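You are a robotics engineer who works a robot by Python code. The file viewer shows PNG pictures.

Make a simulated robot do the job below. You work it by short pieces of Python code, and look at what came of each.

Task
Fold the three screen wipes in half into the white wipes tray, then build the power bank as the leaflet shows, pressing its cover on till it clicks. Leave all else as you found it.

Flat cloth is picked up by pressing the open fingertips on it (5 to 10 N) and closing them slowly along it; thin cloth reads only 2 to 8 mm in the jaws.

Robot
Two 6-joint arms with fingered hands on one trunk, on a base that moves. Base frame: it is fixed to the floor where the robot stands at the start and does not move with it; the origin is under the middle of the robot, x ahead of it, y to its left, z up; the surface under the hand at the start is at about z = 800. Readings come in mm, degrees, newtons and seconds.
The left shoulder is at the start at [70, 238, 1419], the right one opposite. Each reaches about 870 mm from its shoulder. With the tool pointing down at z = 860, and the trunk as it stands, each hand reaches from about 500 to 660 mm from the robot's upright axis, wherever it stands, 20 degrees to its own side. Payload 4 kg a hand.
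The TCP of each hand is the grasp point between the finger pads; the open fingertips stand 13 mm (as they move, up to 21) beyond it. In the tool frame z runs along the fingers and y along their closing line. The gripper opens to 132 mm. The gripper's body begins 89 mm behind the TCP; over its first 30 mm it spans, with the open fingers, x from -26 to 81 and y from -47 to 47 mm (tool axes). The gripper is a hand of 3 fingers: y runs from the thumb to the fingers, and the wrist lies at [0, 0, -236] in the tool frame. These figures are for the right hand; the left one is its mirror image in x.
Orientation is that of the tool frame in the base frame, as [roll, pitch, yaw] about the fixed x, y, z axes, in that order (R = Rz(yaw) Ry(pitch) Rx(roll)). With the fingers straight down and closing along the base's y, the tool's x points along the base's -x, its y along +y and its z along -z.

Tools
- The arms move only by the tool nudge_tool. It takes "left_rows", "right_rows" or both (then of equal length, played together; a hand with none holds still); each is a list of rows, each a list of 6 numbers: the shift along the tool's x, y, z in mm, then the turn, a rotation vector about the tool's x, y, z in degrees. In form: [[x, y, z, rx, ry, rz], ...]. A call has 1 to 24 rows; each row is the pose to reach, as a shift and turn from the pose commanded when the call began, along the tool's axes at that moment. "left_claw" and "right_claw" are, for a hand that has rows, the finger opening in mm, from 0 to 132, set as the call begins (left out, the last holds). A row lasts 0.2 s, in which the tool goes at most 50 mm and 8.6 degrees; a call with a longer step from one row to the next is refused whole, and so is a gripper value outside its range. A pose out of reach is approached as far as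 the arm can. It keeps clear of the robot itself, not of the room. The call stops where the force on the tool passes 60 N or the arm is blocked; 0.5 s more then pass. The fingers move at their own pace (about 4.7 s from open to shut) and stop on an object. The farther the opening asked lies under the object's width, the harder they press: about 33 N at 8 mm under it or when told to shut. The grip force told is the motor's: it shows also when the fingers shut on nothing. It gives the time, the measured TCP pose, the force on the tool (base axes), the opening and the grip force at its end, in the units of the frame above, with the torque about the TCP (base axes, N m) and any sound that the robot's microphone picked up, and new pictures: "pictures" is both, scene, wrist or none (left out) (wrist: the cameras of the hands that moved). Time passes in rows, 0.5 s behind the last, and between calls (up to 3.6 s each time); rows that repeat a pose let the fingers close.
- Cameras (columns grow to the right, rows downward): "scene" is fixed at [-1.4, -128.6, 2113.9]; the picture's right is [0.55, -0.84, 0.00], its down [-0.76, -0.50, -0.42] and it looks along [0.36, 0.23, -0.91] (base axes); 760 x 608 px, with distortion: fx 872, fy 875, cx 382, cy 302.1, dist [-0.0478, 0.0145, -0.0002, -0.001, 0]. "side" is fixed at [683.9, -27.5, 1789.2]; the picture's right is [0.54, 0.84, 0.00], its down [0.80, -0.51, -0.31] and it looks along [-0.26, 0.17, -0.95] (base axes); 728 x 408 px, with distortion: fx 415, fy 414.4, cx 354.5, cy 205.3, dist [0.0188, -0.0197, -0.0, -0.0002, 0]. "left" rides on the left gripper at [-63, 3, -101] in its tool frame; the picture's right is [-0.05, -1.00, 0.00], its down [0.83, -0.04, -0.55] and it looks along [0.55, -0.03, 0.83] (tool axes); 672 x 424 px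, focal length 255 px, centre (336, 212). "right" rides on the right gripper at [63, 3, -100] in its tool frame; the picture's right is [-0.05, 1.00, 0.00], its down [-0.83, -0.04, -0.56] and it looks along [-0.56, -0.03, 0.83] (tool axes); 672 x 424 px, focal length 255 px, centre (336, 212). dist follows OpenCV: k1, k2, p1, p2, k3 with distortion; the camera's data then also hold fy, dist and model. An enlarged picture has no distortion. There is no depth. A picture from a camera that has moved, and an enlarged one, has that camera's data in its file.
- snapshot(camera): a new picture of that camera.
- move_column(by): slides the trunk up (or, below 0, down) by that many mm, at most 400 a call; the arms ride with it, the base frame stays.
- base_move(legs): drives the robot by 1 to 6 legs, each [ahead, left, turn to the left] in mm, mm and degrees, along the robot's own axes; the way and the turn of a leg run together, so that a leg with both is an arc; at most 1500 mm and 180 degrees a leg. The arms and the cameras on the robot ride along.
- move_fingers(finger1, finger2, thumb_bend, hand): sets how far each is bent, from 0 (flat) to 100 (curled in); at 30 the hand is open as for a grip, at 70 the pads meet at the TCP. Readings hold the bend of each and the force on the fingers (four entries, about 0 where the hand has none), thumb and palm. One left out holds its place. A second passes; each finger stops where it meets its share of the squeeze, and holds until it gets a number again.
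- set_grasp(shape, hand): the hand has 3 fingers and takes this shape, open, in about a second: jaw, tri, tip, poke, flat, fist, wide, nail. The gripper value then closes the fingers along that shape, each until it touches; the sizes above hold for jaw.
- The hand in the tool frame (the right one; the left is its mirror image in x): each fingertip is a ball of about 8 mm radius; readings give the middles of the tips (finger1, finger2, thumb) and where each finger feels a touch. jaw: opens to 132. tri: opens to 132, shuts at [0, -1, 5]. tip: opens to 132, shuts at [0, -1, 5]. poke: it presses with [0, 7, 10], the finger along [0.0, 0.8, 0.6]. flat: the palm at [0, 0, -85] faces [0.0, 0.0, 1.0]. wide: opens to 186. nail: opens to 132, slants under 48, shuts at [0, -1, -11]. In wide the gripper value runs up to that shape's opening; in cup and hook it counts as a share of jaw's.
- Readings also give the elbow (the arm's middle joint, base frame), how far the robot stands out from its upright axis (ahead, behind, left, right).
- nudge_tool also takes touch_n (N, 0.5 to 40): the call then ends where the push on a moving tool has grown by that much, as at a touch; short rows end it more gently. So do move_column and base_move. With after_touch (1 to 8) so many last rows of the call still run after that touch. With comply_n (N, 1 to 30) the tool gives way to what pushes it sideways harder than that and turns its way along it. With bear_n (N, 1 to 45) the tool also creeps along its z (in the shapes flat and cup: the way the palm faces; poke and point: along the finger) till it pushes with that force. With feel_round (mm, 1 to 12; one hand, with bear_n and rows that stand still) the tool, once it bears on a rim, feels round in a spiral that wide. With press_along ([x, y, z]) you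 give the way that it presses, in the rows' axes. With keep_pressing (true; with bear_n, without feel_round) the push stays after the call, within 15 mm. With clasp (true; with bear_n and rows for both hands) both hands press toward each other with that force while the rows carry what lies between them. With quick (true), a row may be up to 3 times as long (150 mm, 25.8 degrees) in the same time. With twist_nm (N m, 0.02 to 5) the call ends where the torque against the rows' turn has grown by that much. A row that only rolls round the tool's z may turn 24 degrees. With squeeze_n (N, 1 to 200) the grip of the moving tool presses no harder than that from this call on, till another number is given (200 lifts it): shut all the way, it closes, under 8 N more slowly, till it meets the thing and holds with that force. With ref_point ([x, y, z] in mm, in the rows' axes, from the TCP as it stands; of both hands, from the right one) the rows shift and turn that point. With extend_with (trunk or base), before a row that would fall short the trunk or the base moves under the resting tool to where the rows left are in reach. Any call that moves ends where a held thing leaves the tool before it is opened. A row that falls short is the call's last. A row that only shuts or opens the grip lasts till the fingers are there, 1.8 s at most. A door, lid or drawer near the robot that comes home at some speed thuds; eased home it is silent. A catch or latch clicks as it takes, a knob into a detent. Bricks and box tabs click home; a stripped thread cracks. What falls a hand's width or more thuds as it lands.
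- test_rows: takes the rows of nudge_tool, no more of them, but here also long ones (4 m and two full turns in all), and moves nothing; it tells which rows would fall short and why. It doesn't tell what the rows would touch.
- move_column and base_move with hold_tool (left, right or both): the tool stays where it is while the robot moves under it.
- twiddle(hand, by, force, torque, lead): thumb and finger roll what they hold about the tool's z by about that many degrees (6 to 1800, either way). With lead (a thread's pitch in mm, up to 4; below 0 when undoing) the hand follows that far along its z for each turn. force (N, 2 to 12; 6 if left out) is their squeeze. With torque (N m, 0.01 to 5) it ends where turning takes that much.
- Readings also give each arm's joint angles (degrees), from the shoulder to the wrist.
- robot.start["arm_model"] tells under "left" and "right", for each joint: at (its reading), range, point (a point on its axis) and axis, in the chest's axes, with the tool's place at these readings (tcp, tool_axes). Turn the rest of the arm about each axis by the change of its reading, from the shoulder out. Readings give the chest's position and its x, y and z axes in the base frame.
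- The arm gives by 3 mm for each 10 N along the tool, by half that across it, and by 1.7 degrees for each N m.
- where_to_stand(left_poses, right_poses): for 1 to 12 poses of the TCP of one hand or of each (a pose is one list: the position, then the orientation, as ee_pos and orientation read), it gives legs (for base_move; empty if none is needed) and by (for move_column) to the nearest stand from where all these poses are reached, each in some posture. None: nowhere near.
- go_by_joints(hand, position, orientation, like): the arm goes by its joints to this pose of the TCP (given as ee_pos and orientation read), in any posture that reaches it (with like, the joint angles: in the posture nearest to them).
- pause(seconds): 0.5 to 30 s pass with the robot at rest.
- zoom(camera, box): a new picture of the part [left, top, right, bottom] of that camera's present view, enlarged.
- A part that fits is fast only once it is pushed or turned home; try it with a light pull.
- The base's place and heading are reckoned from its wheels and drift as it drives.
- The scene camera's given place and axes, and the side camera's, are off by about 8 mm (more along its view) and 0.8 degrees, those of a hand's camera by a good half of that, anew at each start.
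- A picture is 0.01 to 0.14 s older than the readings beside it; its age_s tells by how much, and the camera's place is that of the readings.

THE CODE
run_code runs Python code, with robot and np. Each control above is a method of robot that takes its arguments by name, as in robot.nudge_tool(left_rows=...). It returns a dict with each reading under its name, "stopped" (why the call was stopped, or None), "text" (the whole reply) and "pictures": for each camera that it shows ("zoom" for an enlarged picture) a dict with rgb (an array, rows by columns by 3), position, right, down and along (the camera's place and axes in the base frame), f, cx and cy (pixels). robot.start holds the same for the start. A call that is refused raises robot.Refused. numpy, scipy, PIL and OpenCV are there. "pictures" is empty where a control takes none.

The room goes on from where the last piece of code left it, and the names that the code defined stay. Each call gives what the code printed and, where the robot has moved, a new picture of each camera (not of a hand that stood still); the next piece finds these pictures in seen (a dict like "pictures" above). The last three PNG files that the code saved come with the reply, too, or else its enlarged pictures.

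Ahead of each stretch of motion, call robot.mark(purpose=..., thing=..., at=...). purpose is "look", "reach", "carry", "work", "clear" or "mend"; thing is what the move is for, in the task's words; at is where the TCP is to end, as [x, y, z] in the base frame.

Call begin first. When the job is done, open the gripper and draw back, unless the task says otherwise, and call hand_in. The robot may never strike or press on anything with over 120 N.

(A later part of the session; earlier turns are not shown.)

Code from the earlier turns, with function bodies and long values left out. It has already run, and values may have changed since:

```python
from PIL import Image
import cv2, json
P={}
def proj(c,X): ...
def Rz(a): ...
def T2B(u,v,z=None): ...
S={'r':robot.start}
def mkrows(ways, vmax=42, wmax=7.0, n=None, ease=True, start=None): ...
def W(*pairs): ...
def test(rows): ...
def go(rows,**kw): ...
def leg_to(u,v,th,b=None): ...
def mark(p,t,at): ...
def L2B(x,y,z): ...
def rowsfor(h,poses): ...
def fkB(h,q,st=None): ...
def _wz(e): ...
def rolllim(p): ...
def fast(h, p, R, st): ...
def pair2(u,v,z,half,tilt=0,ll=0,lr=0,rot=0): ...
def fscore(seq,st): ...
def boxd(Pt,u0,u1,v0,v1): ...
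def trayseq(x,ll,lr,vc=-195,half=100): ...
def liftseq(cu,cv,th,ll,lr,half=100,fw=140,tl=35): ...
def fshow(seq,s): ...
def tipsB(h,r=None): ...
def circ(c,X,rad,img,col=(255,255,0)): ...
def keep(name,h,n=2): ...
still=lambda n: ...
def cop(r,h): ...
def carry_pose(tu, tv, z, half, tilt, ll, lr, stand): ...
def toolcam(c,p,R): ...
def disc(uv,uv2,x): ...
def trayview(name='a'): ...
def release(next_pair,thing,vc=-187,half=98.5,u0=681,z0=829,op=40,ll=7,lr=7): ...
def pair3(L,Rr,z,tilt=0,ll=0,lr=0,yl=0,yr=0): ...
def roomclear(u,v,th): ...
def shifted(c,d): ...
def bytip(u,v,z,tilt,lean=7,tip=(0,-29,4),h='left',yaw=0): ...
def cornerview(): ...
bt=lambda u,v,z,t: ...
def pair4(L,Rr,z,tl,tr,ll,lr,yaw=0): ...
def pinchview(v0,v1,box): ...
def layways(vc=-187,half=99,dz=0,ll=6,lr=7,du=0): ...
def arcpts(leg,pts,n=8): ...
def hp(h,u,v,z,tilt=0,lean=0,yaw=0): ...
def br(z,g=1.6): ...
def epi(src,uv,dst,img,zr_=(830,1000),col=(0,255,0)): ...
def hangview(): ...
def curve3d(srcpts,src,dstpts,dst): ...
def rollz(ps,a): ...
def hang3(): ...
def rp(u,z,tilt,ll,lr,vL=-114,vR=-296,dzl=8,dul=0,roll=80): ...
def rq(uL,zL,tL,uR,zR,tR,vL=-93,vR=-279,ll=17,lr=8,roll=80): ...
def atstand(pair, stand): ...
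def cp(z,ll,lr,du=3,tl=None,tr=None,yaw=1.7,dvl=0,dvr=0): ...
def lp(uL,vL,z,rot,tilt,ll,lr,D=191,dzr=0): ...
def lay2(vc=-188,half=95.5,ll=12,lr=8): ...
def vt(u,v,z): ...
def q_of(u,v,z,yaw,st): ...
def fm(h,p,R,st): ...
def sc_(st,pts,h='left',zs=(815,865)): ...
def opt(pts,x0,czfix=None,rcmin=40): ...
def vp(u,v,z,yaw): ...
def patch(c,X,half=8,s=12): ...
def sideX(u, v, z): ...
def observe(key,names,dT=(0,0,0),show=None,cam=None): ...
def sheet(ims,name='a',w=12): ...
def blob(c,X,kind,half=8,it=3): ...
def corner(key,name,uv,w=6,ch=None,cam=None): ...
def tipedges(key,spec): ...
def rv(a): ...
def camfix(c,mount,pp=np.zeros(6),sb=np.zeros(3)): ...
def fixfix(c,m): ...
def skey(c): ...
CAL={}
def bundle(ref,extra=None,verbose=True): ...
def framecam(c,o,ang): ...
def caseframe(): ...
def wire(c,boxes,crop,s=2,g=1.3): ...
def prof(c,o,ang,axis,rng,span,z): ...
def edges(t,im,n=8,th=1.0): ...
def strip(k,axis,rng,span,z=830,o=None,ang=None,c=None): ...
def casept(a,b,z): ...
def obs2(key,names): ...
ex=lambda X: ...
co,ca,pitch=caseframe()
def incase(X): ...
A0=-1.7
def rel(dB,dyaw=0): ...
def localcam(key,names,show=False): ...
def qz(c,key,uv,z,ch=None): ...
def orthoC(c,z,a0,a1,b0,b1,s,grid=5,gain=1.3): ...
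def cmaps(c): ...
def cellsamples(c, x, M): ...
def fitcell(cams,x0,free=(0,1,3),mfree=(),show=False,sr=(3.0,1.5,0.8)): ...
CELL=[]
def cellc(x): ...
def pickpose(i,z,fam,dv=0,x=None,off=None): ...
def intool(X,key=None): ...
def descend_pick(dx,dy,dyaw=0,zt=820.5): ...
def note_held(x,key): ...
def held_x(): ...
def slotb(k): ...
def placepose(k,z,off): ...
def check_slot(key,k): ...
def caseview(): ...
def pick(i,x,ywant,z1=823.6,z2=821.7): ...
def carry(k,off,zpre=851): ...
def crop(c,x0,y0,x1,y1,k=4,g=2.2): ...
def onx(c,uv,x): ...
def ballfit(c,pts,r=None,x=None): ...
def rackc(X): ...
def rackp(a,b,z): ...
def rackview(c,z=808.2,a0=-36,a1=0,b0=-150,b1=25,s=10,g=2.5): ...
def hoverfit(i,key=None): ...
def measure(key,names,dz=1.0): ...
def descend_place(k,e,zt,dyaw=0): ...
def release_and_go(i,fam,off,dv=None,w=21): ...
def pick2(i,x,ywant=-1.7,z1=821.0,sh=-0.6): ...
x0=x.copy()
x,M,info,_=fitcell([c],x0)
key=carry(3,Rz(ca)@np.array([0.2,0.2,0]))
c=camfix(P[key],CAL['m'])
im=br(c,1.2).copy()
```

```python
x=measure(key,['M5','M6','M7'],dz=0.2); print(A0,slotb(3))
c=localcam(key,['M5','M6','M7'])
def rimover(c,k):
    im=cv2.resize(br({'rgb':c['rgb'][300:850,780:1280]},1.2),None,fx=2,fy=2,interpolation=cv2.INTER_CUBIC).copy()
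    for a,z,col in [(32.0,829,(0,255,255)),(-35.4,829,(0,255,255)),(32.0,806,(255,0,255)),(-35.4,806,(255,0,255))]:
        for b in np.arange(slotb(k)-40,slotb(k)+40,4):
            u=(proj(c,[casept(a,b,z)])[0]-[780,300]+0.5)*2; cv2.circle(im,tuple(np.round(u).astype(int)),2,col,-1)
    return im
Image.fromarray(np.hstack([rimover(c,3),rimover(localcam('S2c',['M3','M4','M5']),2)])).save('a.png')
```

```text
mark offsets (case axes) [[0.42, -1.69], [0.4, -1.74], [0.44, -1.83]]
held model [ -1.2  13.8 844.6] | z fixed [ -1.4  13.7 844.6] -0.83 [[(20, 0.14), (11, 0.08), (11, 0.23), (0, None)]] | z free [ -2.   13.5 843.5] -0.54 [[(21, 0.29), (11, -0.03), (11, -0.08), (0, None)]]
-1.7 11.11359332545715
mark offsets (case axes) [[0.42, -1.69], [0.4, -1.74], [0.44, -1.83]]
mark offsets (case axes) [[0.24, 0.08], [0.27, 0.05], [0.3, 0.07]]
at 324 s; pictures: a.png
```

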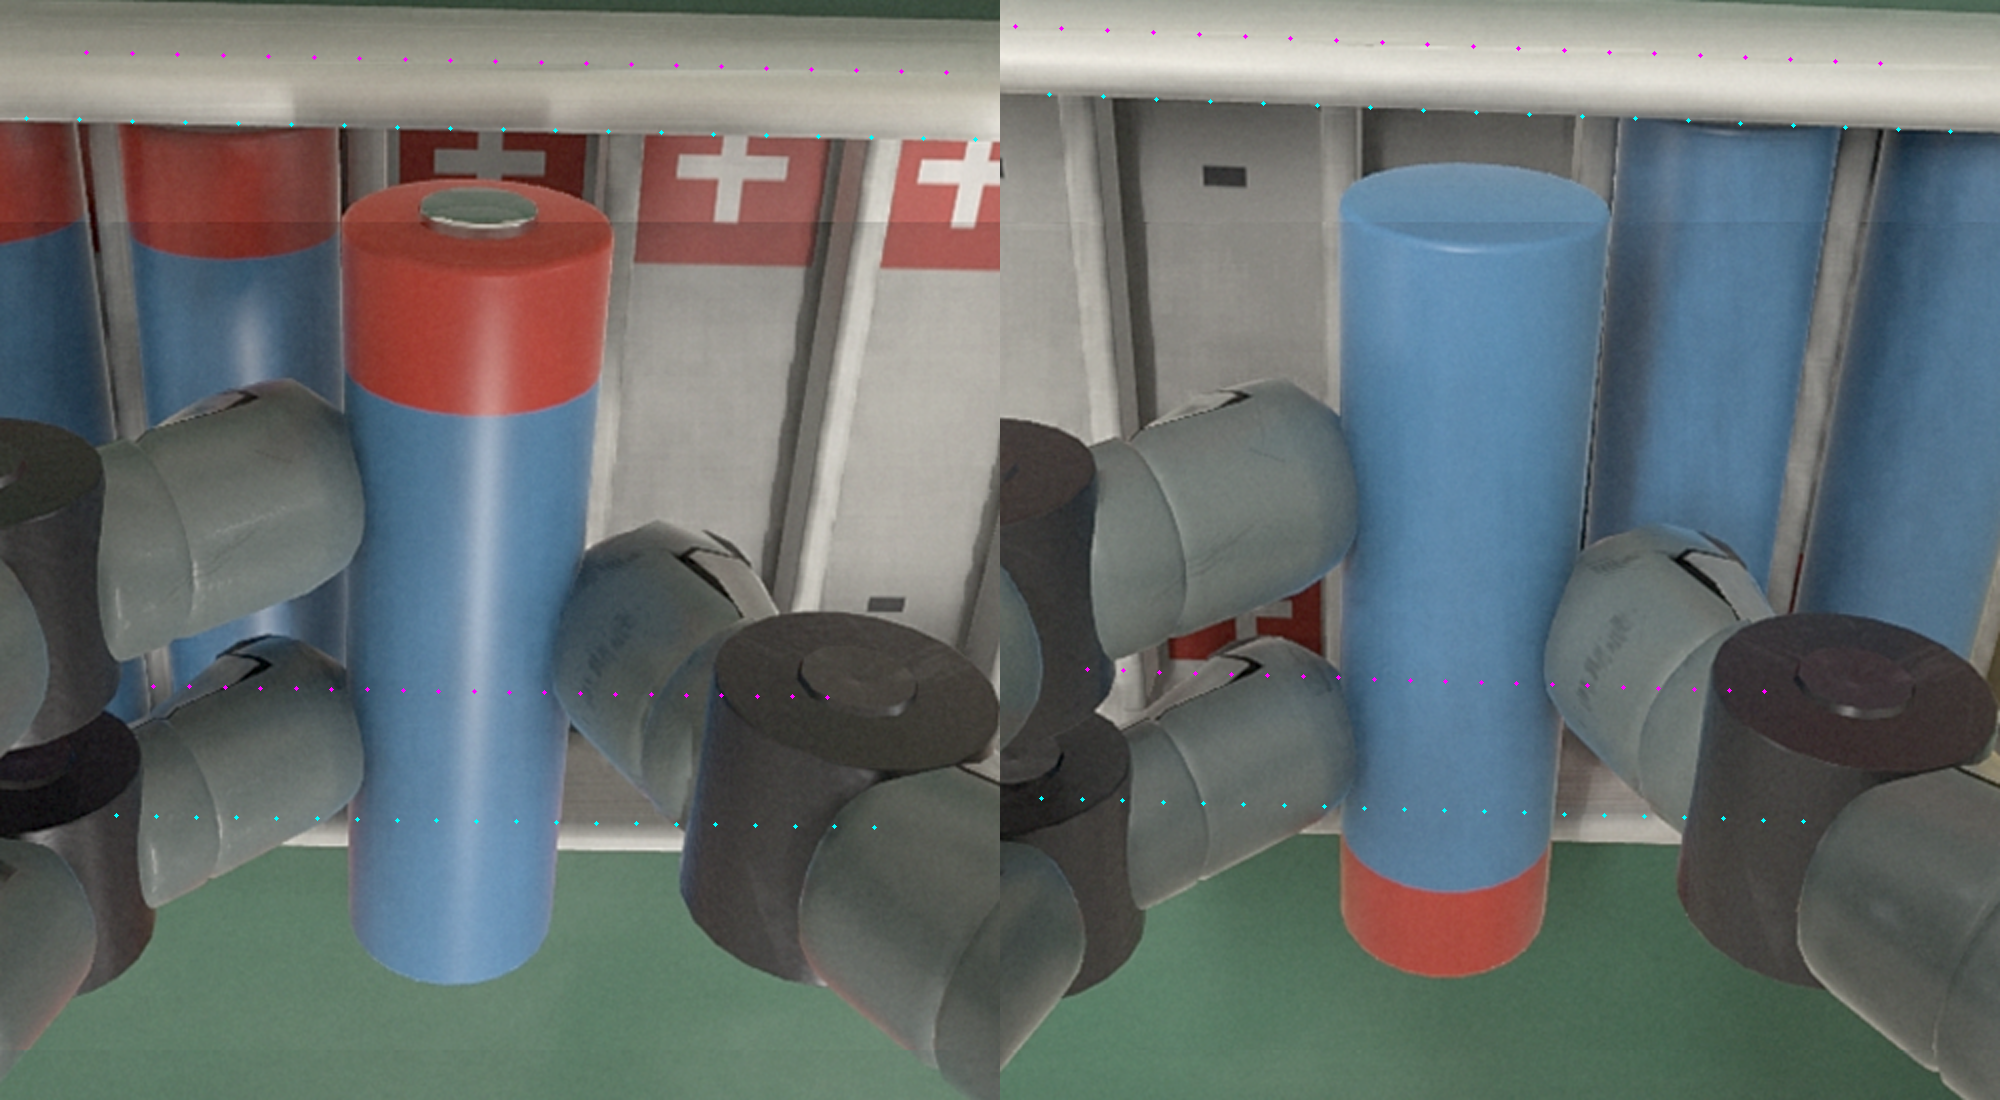

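```python
key=descend_place(3,np.array([-0.1,-2.3]),837.7,dyaw=0.6)
x=measure(key,['M6','M7','M5'],dz=0.2); print(A0,slotb(3))
```

```text
corr [-0.1 -2.3] 0.6 12.699999999999932
t 325.1 stopped None base [-54.4, -246.4, -10.0] chest z 1299.5
  left pos [488.2, 197.7, 837.6] T [515.1 109.9 837.6] ori [-179.8, -0.2, -166.7] F [0.0, -0.3, -0.2] w 13.2 g 9.3 ff [5.0, 5.1, 0.1, 0.1, 10.0, 0.0] q [11.4, 44.6, 0.0, 78.2, 43.8, -92.8, 104.8]
  | left joints allow a turn about the tool's z of: [270.0, -60.0]
mark offsets (case axes) [[0.35, -1.75], [0.35, -1.84], [-1.15, 5.61]]
held model [ -1.   10.7 831.8] | z fixed [ -1.1  10.4 831.8] 0.26 [[(22, 0.24), (11, 0.12), (11, 0.14), (0, None)]] | z free [ -1.7  10.3 830.9] 0.33 [[(23, 0.2), (11, -0.03), (11, -0.05), (0, None)]]
-1.7 11.11359332545715
at 325 s; pictures: scene, left, side, a.png
```

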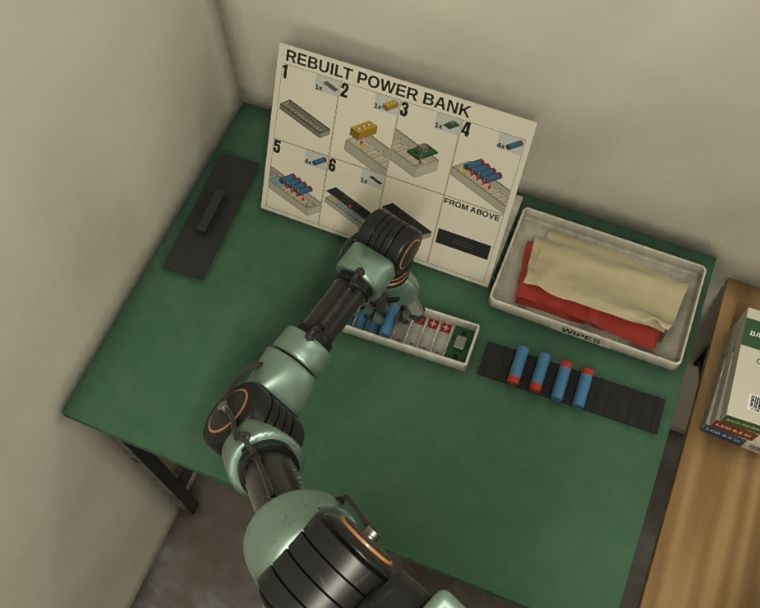

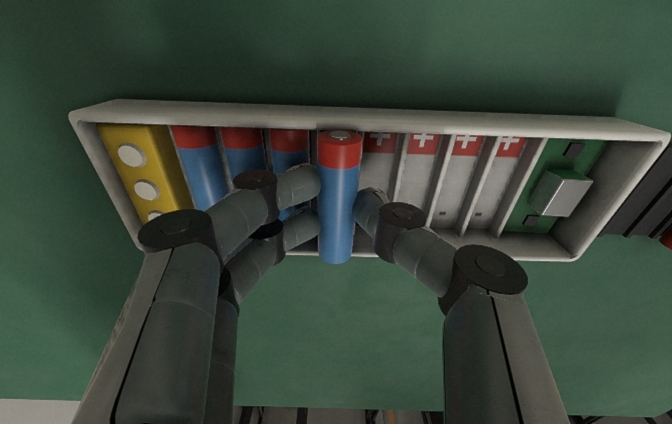

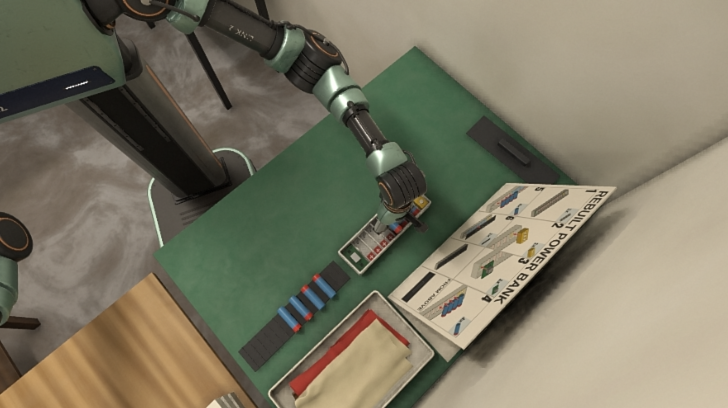

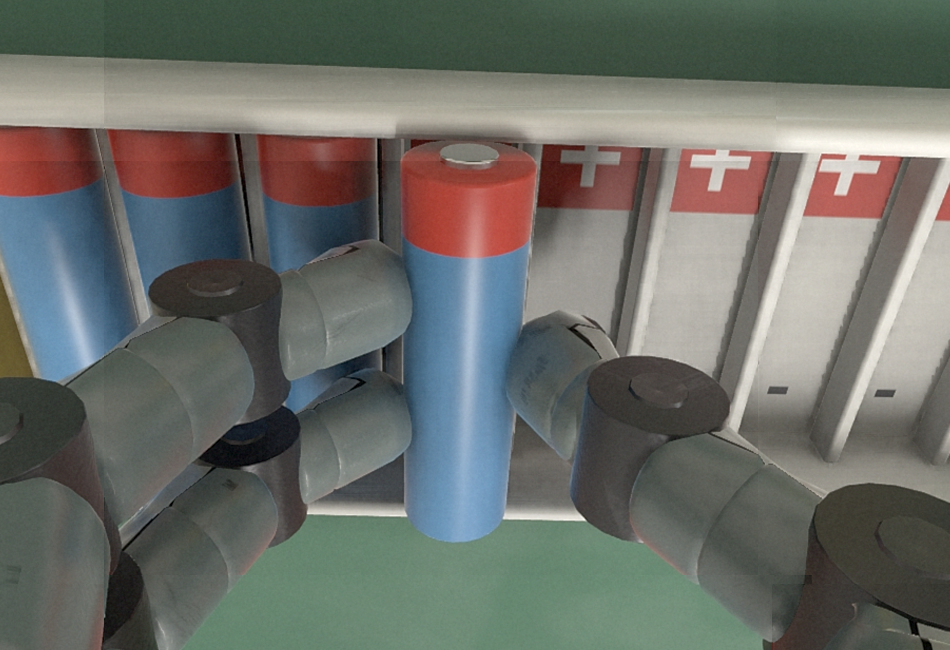

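```python
CELL[1]=np.r_[CELL[1][:3]+T2B(0.1,-1.7,0),CELL[1][3:]]; CELL[2]=np.r_[CELL[2][:3]+T2B(0.1,-1.7,0),CELL[2][3:]]
for i in range(8): CELL[i][2]=814.9
OFF=T2B(1.3,-1.3,0)
x=release_and_go(1,'F',OFF,dv=2.5)
```

```text
t 326.3 stopped None base [-54.4, -246.4, -10.0] chest z 1299.5
  left pos [488.3, 198.7, 837.5] T [515.4 110.9 837.5] ori [-179.8, -0.1, -166.8] F [-0.1, -0.3, 0.1] w 20.5 g 0.0 ff [0.0, 0.0, 0.0, 0.0, 0.0, 0.2] q [11.4, 44.7, 0.0, 78.0, 43.9, -92.7, 104.7]
  | left joints allow a turn about the tool's z of: [270.0, -60.0]
7
t 328.7 stopped None base [-54.4, -246.4, -10.0] chest z 1299.5
  left pos [535.2, -12.6, 840.4] T [ 524.9 -105.3  840.4] ori [180.0, 0.3, -166.7] F [-0.2, -0.2, 0.1] w 20.5 g 0.2 ff [0.1, 0.0, 0.0, 0.1, 0.1, 0.0] q [23.7, 13.2, 0.0, 81.0, 12.3, -104.5, 110.9]
  | left joints allow a turn about the tool's z of: [280.0, -60.0]
rack a 2.7 b in groove -2.6 yaw -0.14 [[(32, -0.02), (11, -0.23), (11, -0.06), (11, 0.06)]] in tool [ 0.4 -2.9 25.5]
at 329 s; pictures: scene, left, side, a.png, c.png
```

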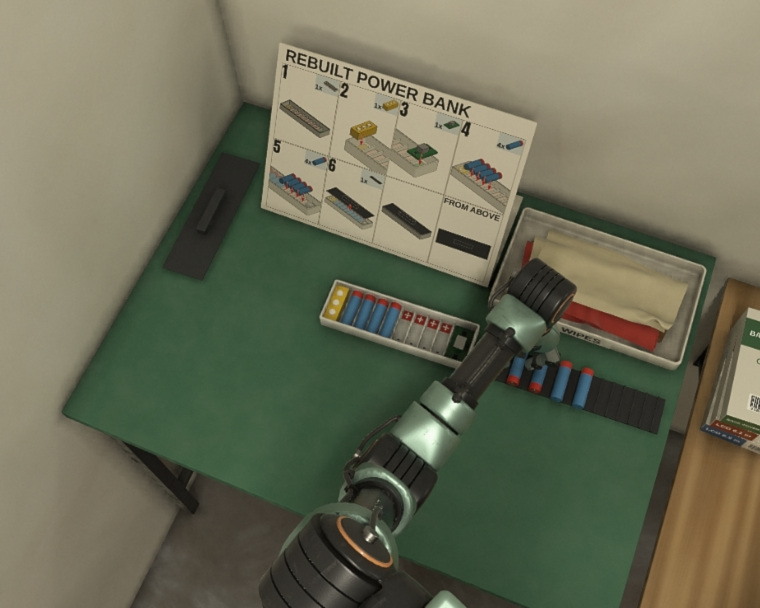

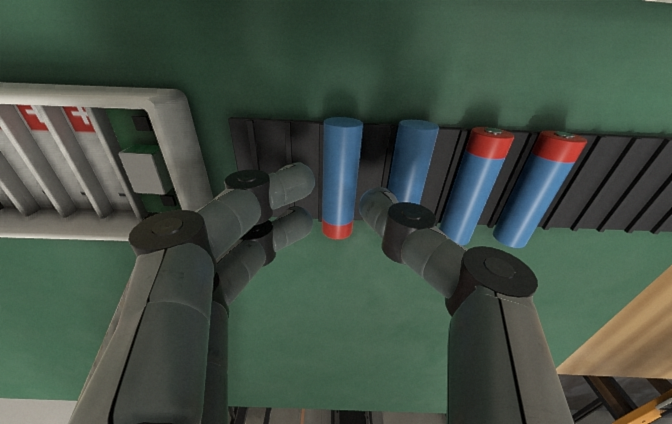

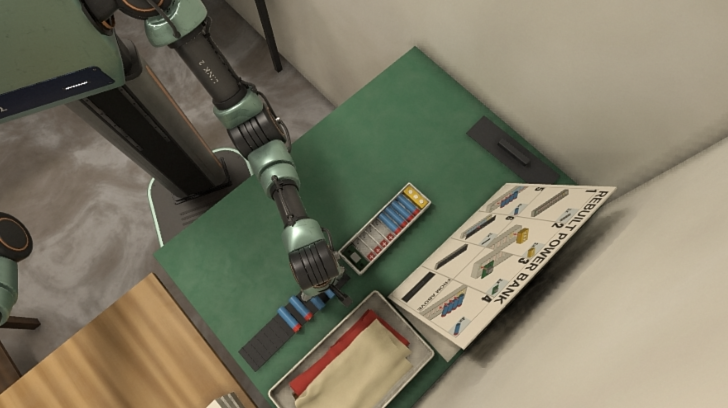

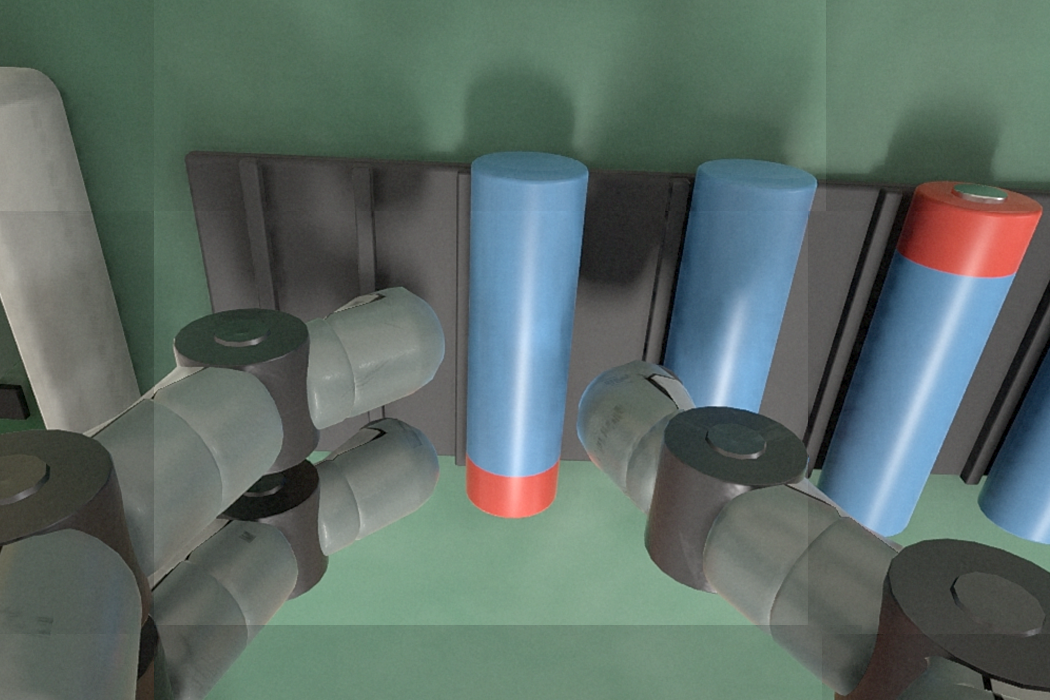

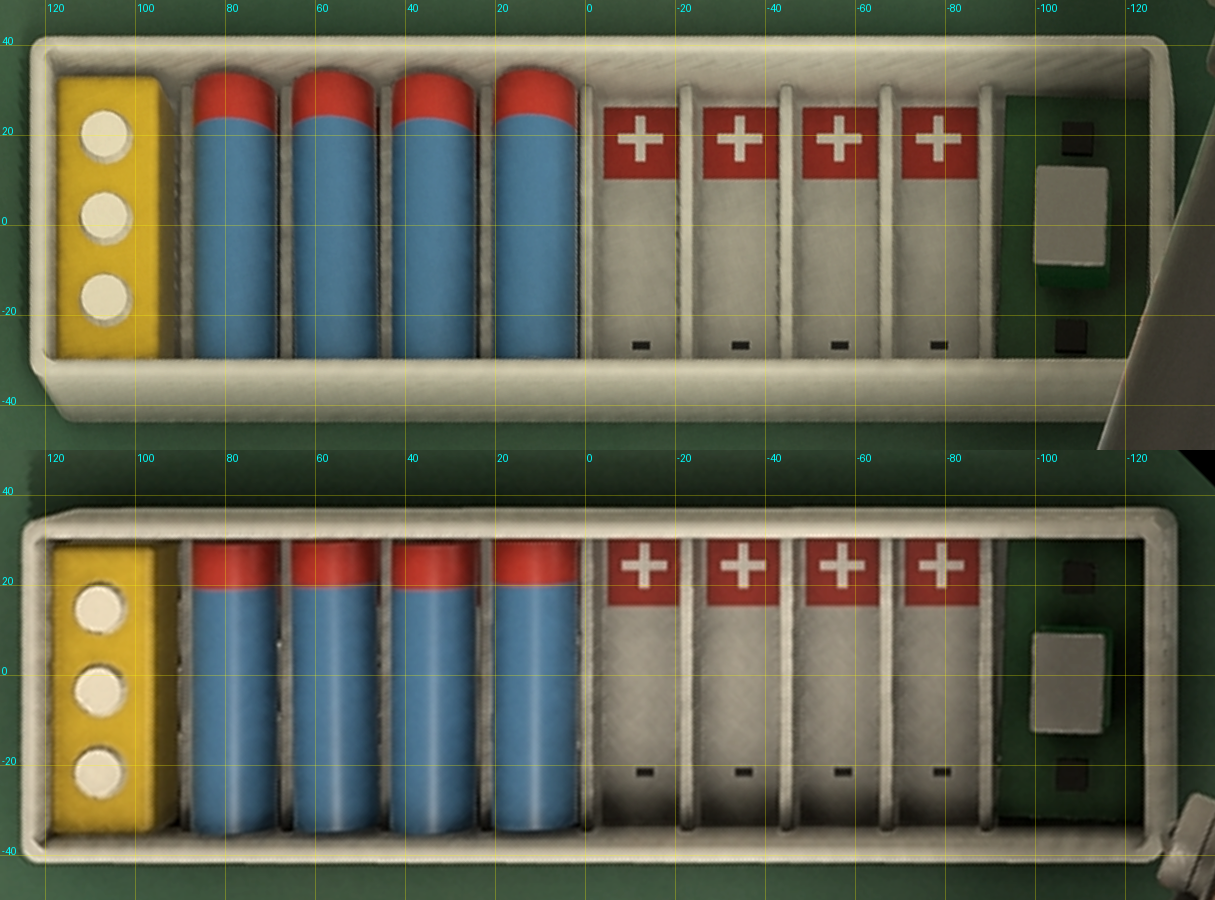

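```python
x2=pick2(1,x,ywant=-2.7,z1=820.9)
```

```text
t 330.2 stopped None base [-54.4, -246.4, -10.0] chest z 1299.5
  left pos [534.5, -12.6, 820.5] T [ 524.2 -105.2  820.5] ori [180.0, 0.3, -166.7] F [-0.3, 0.4, 0.8] w 20.5 g 0.1 ff [0.1, 0.0, 0.0, 0.1, 0.8, 0.0] q [23.1, 12.7, 0.0, 78.3, 11.8, -101.3, 110.5]
  | left joints allow a turn about the tool's z of: [280.0, -60.0]
t 331.6 stopped None base [-54.4, -246.4, -10.0] chest z 1299.5
  left pos [535.0, -13.6, 820.3] T [ 524.5 -106.3  820.3] ori [180.0, 0.3, -166.7] F [-0.1, -0.1, 0.3] w 14.2 g 9.7 ff [4.5, 4.6, 0.0, 0.0, 9.1, 0.0] q [23.1, 12.6, 0.0, 78.3, 11.7, -101.2, 110.5]
  | left joints allow a turn about the tool's z of: [280.0, -60.0]
[[-12.3, 14.6, 5.0], [12.4, 16.3, 5.0], [0.6, -15.8, 4.3]] [4.5, 4.6, 0.0, 0.0, 9.1, 0.0]
held at [-0.6 -0.4  5.4] 182.86 [[(21, -0.03), (11, -0.19), (11, -0.0), (11, 0.15)]]
at 332 s; pictures: scene, left, side, a.png
```

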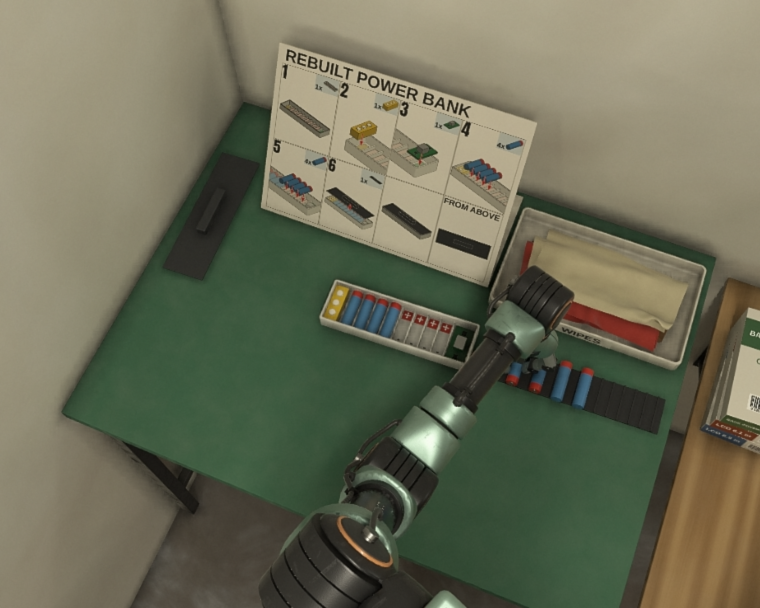

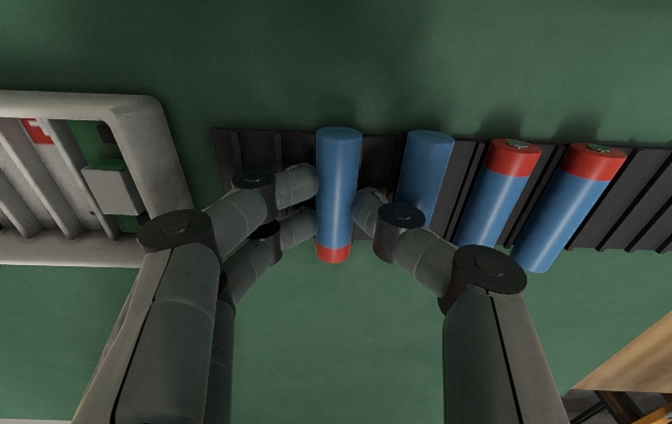

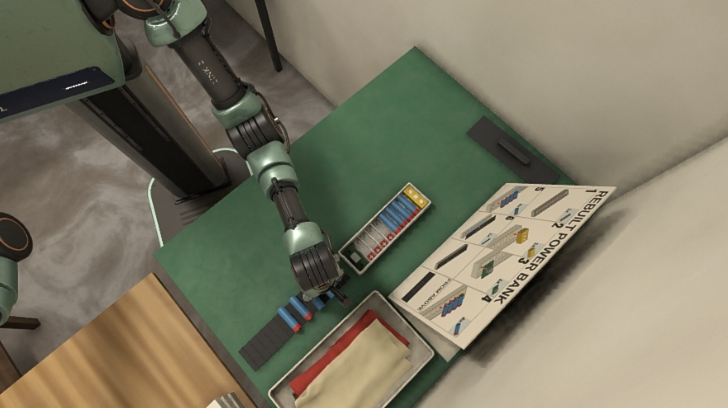

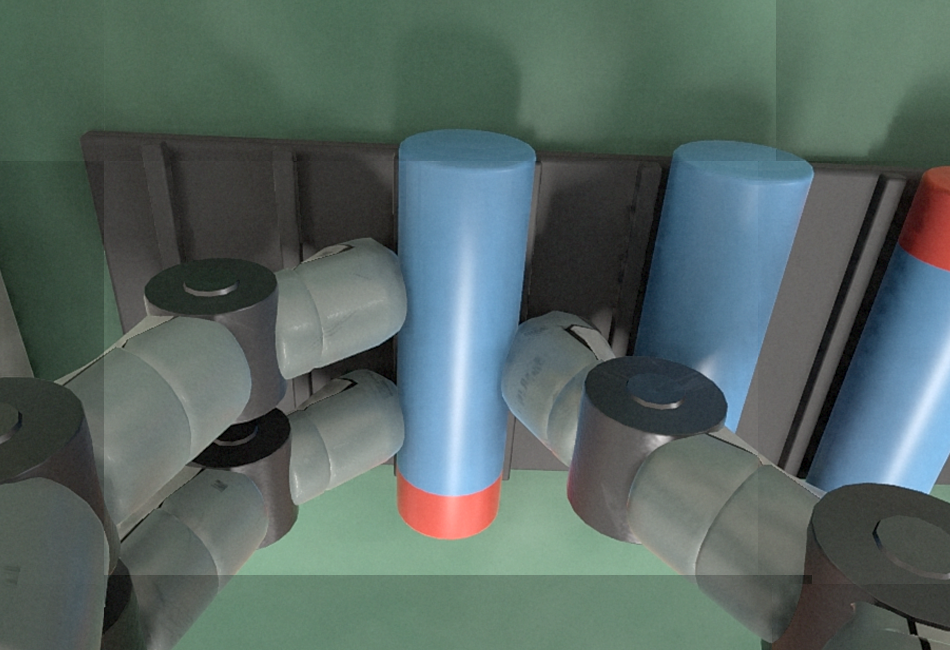

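```python
key=carry(4,Rz(ca)@np.array([0.2,0.1,0]))
print(S['r']['left_fingertips'])
if key and S['r']['left_grip_force']>6: x=measure(key,['M5','M6','M7'],dz=0.2); print(A0,slotb(4))
```

```text
24 103.3 -76.0 every row is in reach
left fingertips at the last pose, as n
t 336.9 stopped None base [-54.4, -246.4, -10.0] chest z 1299.5
  left pos [492.9, 177.7, 851.0] T [516.3  89.4 851. ] ori [179.9, -0.2, 14.0] F [0.0, -0.2, -0.3] w 12.5 g 10.2 ff [4.2, 4.2, 0.0, 0.0, 8.6, 0.0] q [12.2, 43.3, 0.0, 81.8, 42.3, -95.8, -71.9]
  | left joints allow a turn about the tool's z of: [100.0, -240.0]
[[-12.3, 14.6, 5.0], [12.1, 15.6, 5.3], [-0.2, -14.6, 5.0]]
mark offsets (case axes) [[0.53, 0.15], [0.56, 0.17], [0.6, 0.1]]
held model [ -2.  -10.5 845.4] | z fixed [ -2.  -10.3 845.4] -0.42 [[(19, 0.2), (11, -0.12), (11, 0.01), (11, 0.14)]] | z free [ -1.9 -10.3 845.2] -0.37 [[(21, 0.2), (11, -0.18), (11, -0.05), (11, 0.1)]]
-1.7 -11.11359332545715
at 337 s; pictures: scene, left, side, a.png
```

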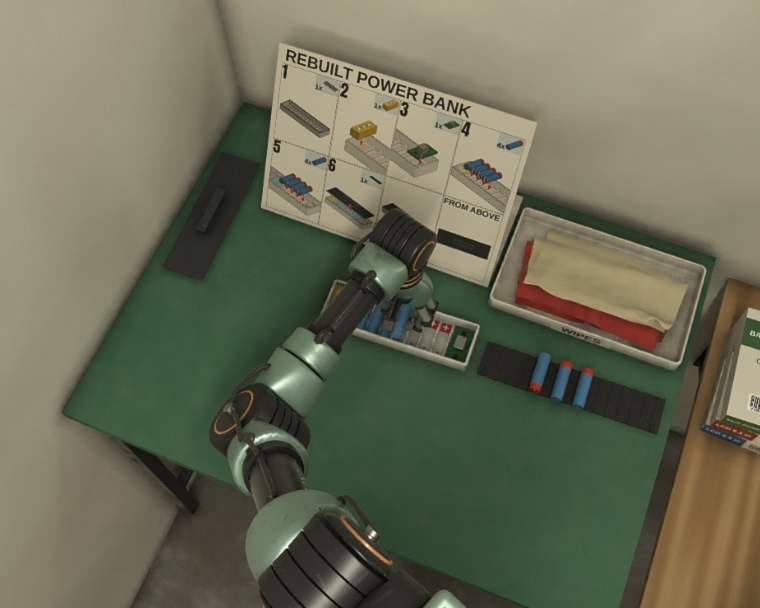

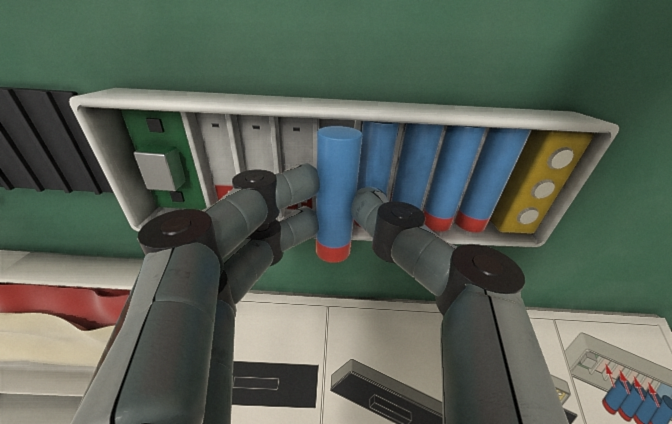

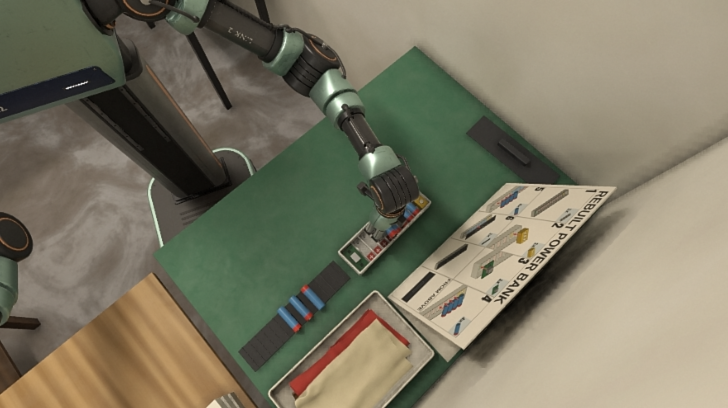

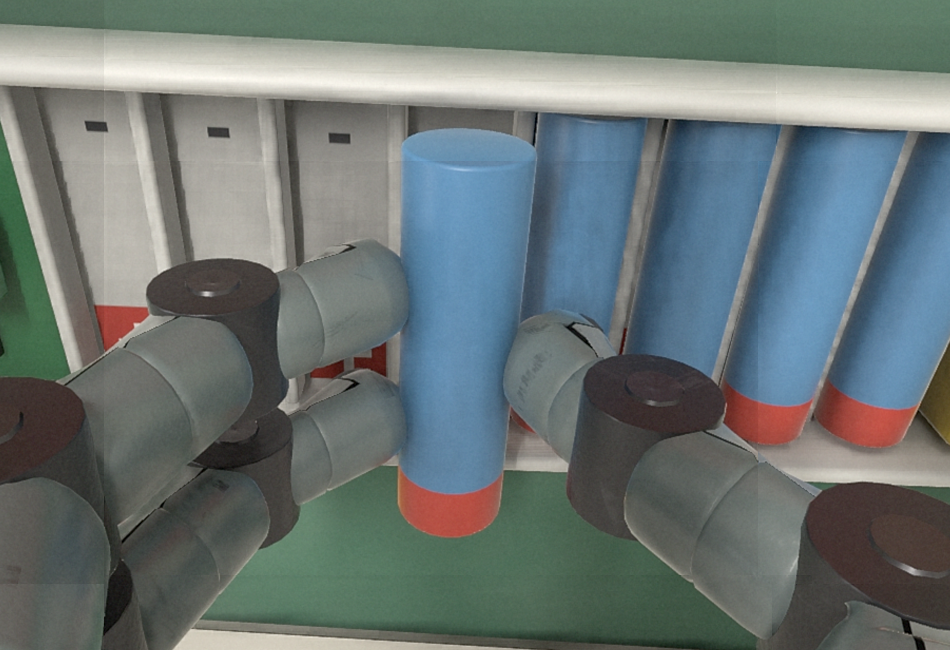

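```python
key=descend_place(4,np.array([0.15,-0.5]),837.2)
x=measure(key,['M5','M6','M7'],dz=0.2); print(A0,slotb(4))
```

```text
corr [ 0.1 -0.5] 0 13.799999999999955
t 339.0 stopped None base [-54.4, -246.4, -10.0] chest z 1299.5
  left pos [493.1, 176.2, 837.6] T [516.2  87.9 837.6] ori [179.9, -0.1, 13.9] F [-0.2, -0.1, -0.3] w 12.5 g 9.9 ff [4.2, 4.2, 0.0, 0.0, 8.4, 0.0] q [12.2, 41.8, 0.0, 80.0, 40.9, -94.4, -72.9]
  | left joints allow a turn about the tool's z of: [100.0, -240.0]
mark offsets (case axes) [[0.63, 0.04], [0.66, -0.01], [0.7, -0.04]]
held model [ -2.2 -11.8 832. ] | z fixed [ -2.1 -11.9 832. ] -0.5 [[(25, 0.15), (11, -0.04), (5, 0.26), (11, 0.19)]] | z free [ -0.7 -11.8 830.4] -0.47 [[(25, 0.04), (11, -0.07), (9, -0.23), (11, 0.05)]]
-1.7 -11.11359332545715
at 339 s; pictures: scene, left, side, a.png
```

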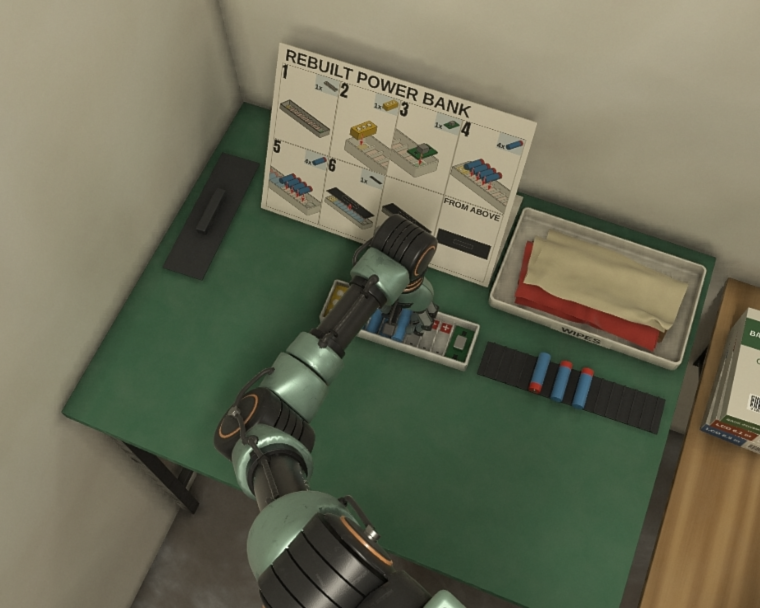

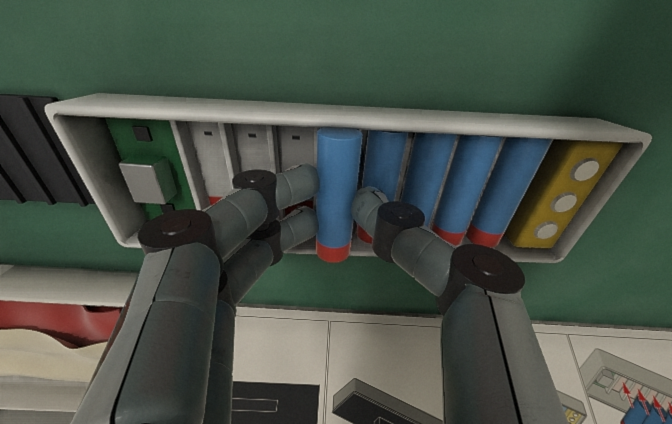

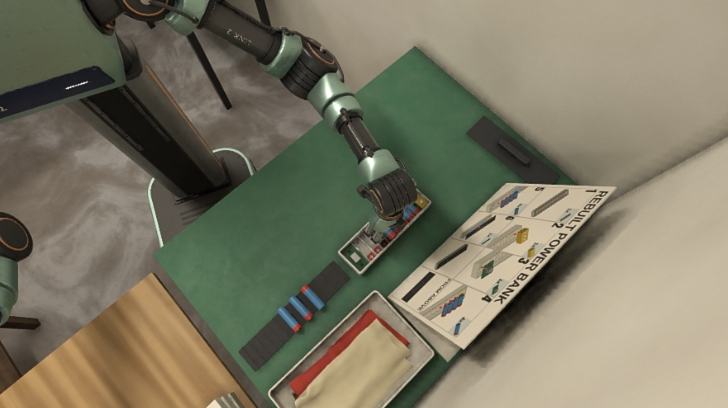

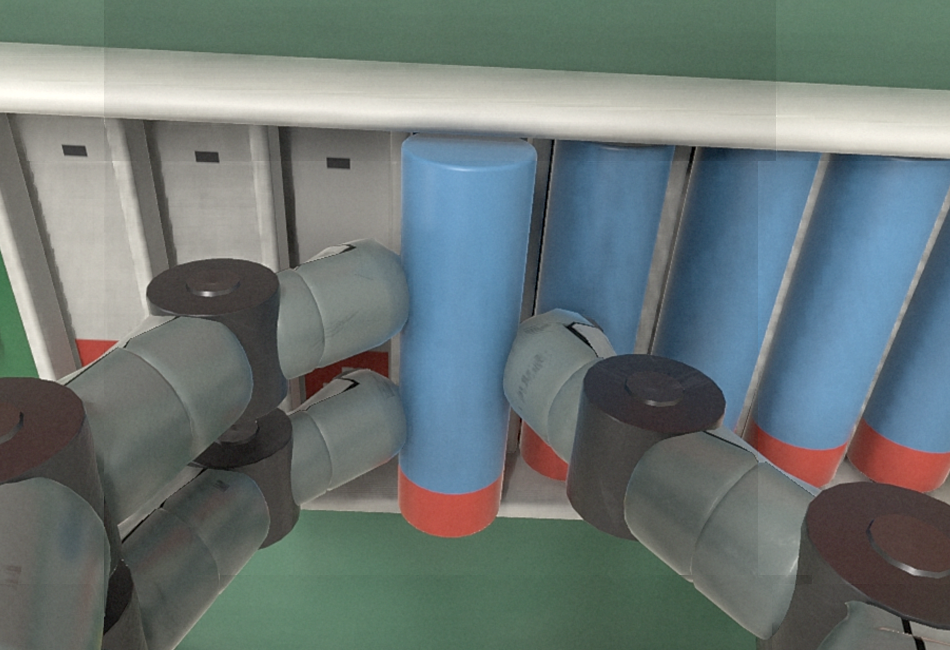

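```python
OFF=T2B(1.4,2.0,0)
x=release_and_go(4,'N',OFF,dv=-2.5)
```

```text
t 340.2 stopped None base [-54.4, -246.4, -10.0] chest z 1299.5
  left pos [493.0, 176.4, 837.8] T [516.1  88.1 837.8] ori [179.9, -0.1, 14.0] F [-0.1, -0.1, 0.2] w 21.4 g 0.1 ff [0.0, 0.0, 0.0, 0.0, 0.0, 0.1] q [12.2, 41.8, 0.0, 80.0, 40.9, -94.5, -72.9]
  | left joints allow a turn about the tool's z of: [100.0, -240.0]
9
t 343.1 stopped None base [-54.4, -246.4, -10.0] chest z 1299.5
  left pos [559.1, -120.5, 839.0] T [ 529.7 -215.8  839. ] ori [179.9, -0.1, 12.9] F [-0.1, 0.0, -0.1] w 21.4 g 0.1 ff [0.0, 0.0, 0.0, 0.1, 0.0, 0.0] q [31.3, -1.3, 0.0, 70.6, -1.1, -101.6, -66.8]
  | left joints allow a turn about the tool's z of: [100.0, -230.0]
rack a 2.5 b in groove 0.2 yaw 0.1 [[(32, -0.14), (11, -0.26), (11, -0.06), (11, 0.03)]] in tool [ 0.6 -2.5 24.1]
at 343 s; pictures: scene, left, side, a.png, c.png
```

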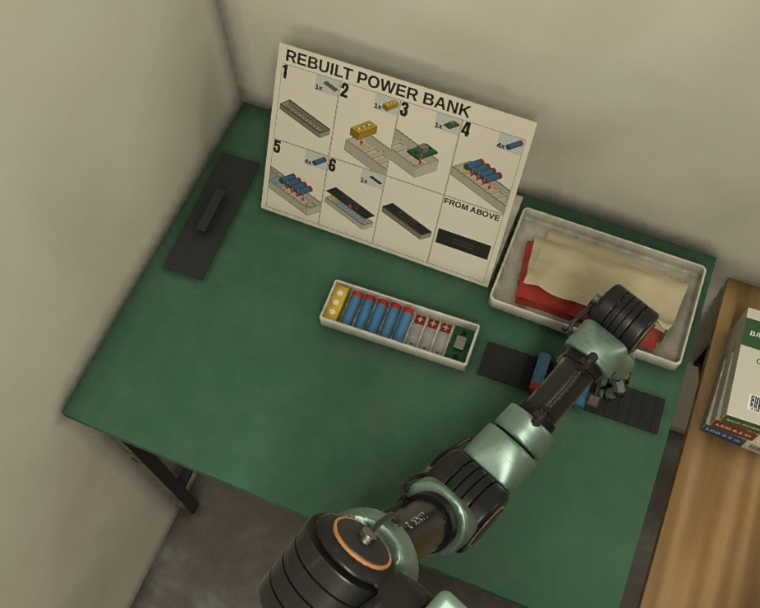

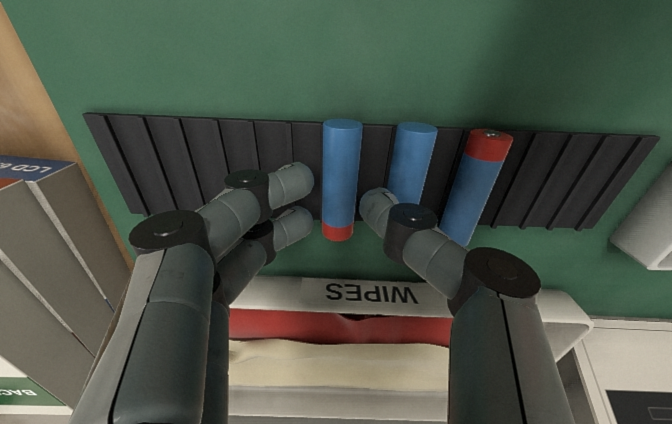

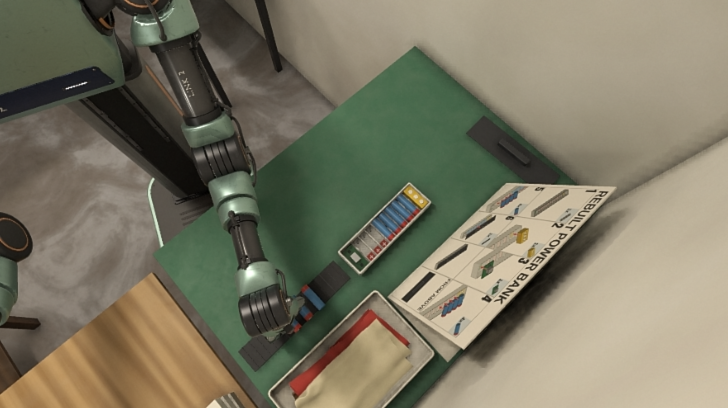

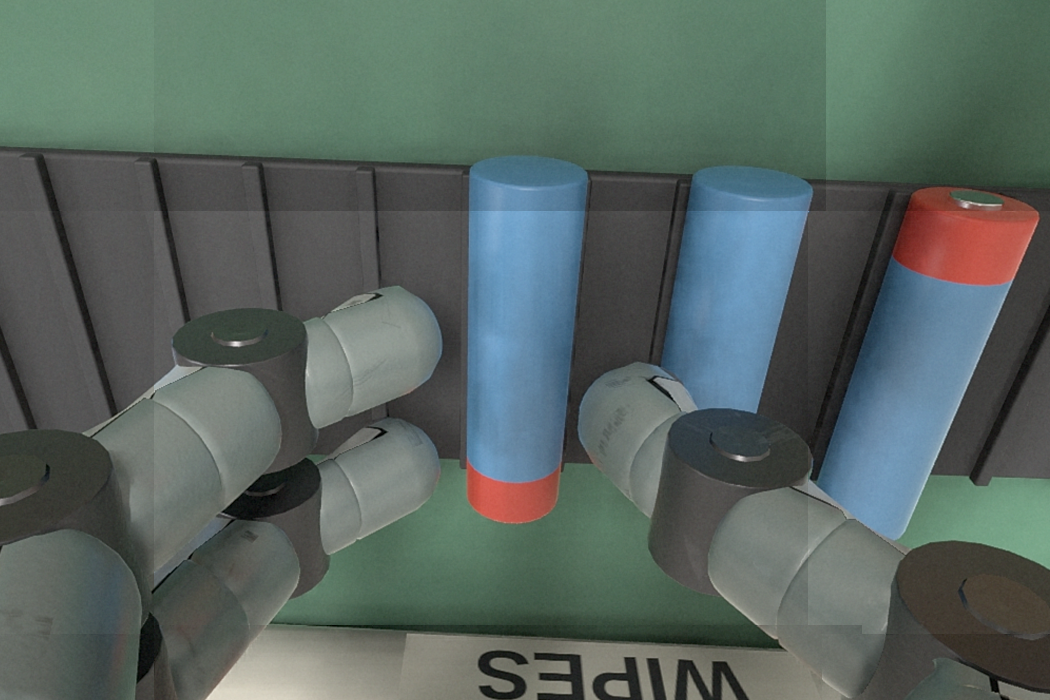

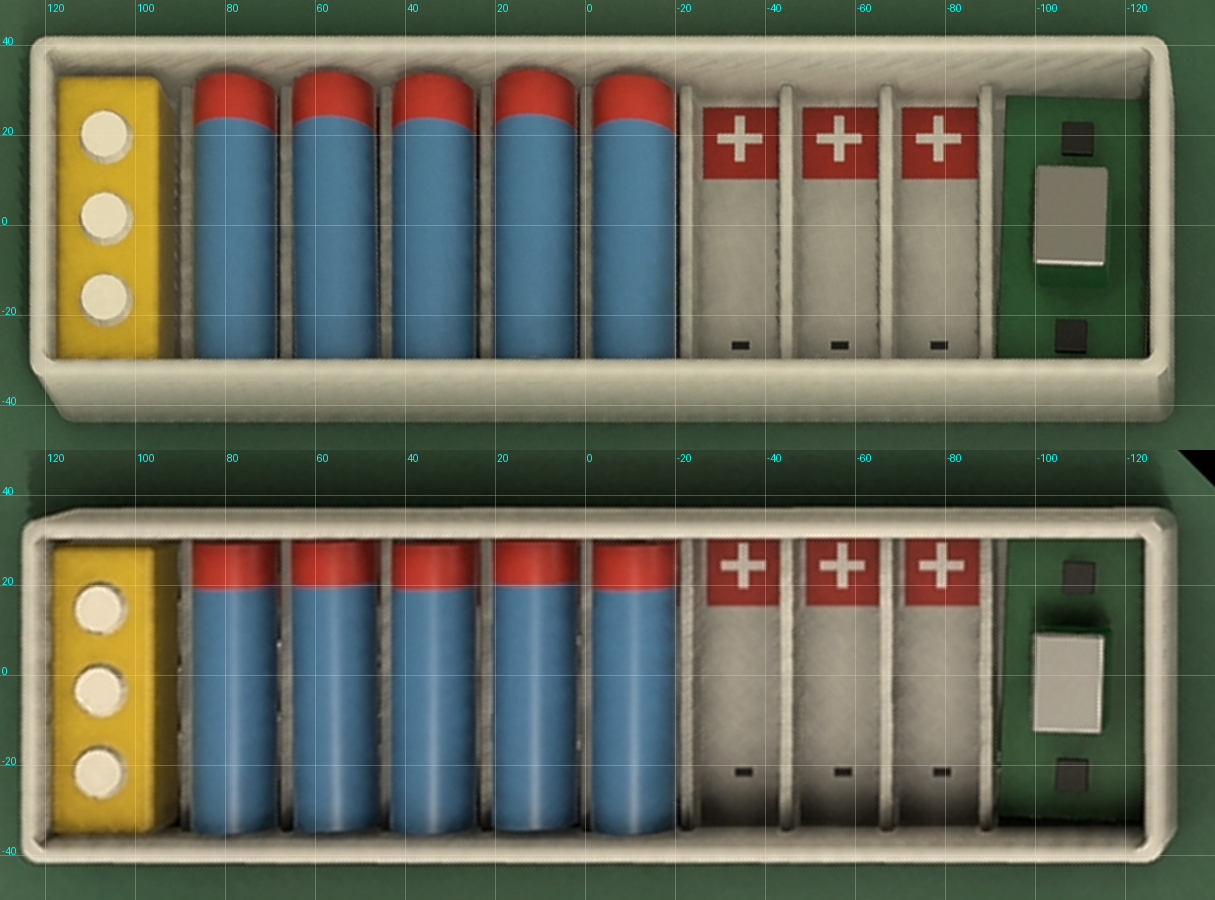

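```python
x2=pick2(4,x,ywant=-2.3,z1=820.8)
if x2 is not None and intool(cellc(x2))[2]<6.6:
    key=carry(5,Rz(ca)@np.array([0.7,0.1,0]))
    print(S['r']['left_fingertips'])
    if key and S['r']['left_grip_force']>6: x=measure(key,['M6','M7'],dz=0.2); print(A0,slotb(5))
```

```text
t 344.3 stopped None base [-54.4, -246.4, -10.0] chest z 1299.5
  left pos [559.6, -119.6, 821.2] T [ 530.3 -215.   821.2] ori [179.9, -0.1, 12.9] F [-0.1, -0.1, 0.1] w 21.4 g 0.0 ff [0.0, 0.1, 0.0, 0.0, 0.2, 0.1] q [31.1, -1.1, 0.0, 67.8, -1.0, -98.6, -66.8]
  | left joints allow a turn about the tool's z of: [100.0, -230.0]
t 345.7 stopped None base [-54.4, -246.4, -10.0] chest z 1299.5
  left pos [559.4, -119.2, 821.3] T [ 530.2 -214.5  821.3] ori [179.9, -0.1, 12.9] F [-0.1, 0.2, 0.6] w 14.5 g 9.9 ff [3.8, 4.0, 0.0, 0.0, 8.1, 0.1] q [31.0, -1.1, 0.0, 67.9, -0.9, -98.6, -66.8]
  | left joints allow a turn about the tool's z of: [100.0, -230.0]
[[-11.9, 13.6, 4.4], [12.2, 14.0, 4.7], [0.6, -16.0, 3.6]] [3.8, 4.0, 0.0, 0.0, 8.1, 0.1]
held at [-0.  -1.1  6.4] 3.14 [[(22, -0.04), (11, -0.17), (11, -0.03), (11, 0.08)]]
9 -77.1 -76.7 every row is in reach
left fingertips at the last pose, as n
t 348.5 stopped None base [-54.4, -246.4, -10.0] chest z 1299.5
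  left pos [497.4, 154.4, 851.7] T [516.7  65.7 851.7] ori [-179.7, 0.1, 13.4] F [0.1, 0.1, -0.4] w 14.2 g 10.4 ff [3.7, 3.8, 0.0, 0.0, 7.7, 0.0] q [13.8, 39.6, 0.0, 83.0, 38.5, -98.4, -71.3]
  | left joints allow a turn about the tool's z of: [100.0, -240.0]
[[-11.9, 13.6, 4.4], [12.2, 14.0, 4.7], [0.6, -16.0, 3.6]]
mark offsets (case axes) [[0.65, 0.09], [0.69, 0.06]]
held model [ -2.7 -33.3 845.1] | z fixed [ -2.7 -33.3 845.1] -0.04 [[(24, 0.25), (11, -0.24), (11, -0.08), (11, 0.01)]] | z free [ -2.8 -33.3 845.2] -0.02 [[(24, 0.27), (11, -0.22), (11, -0.05), (11, 0.05)]]
-1.7 -33.34077997637145
at 349 s; pictures: scene, left, side, a.png
```

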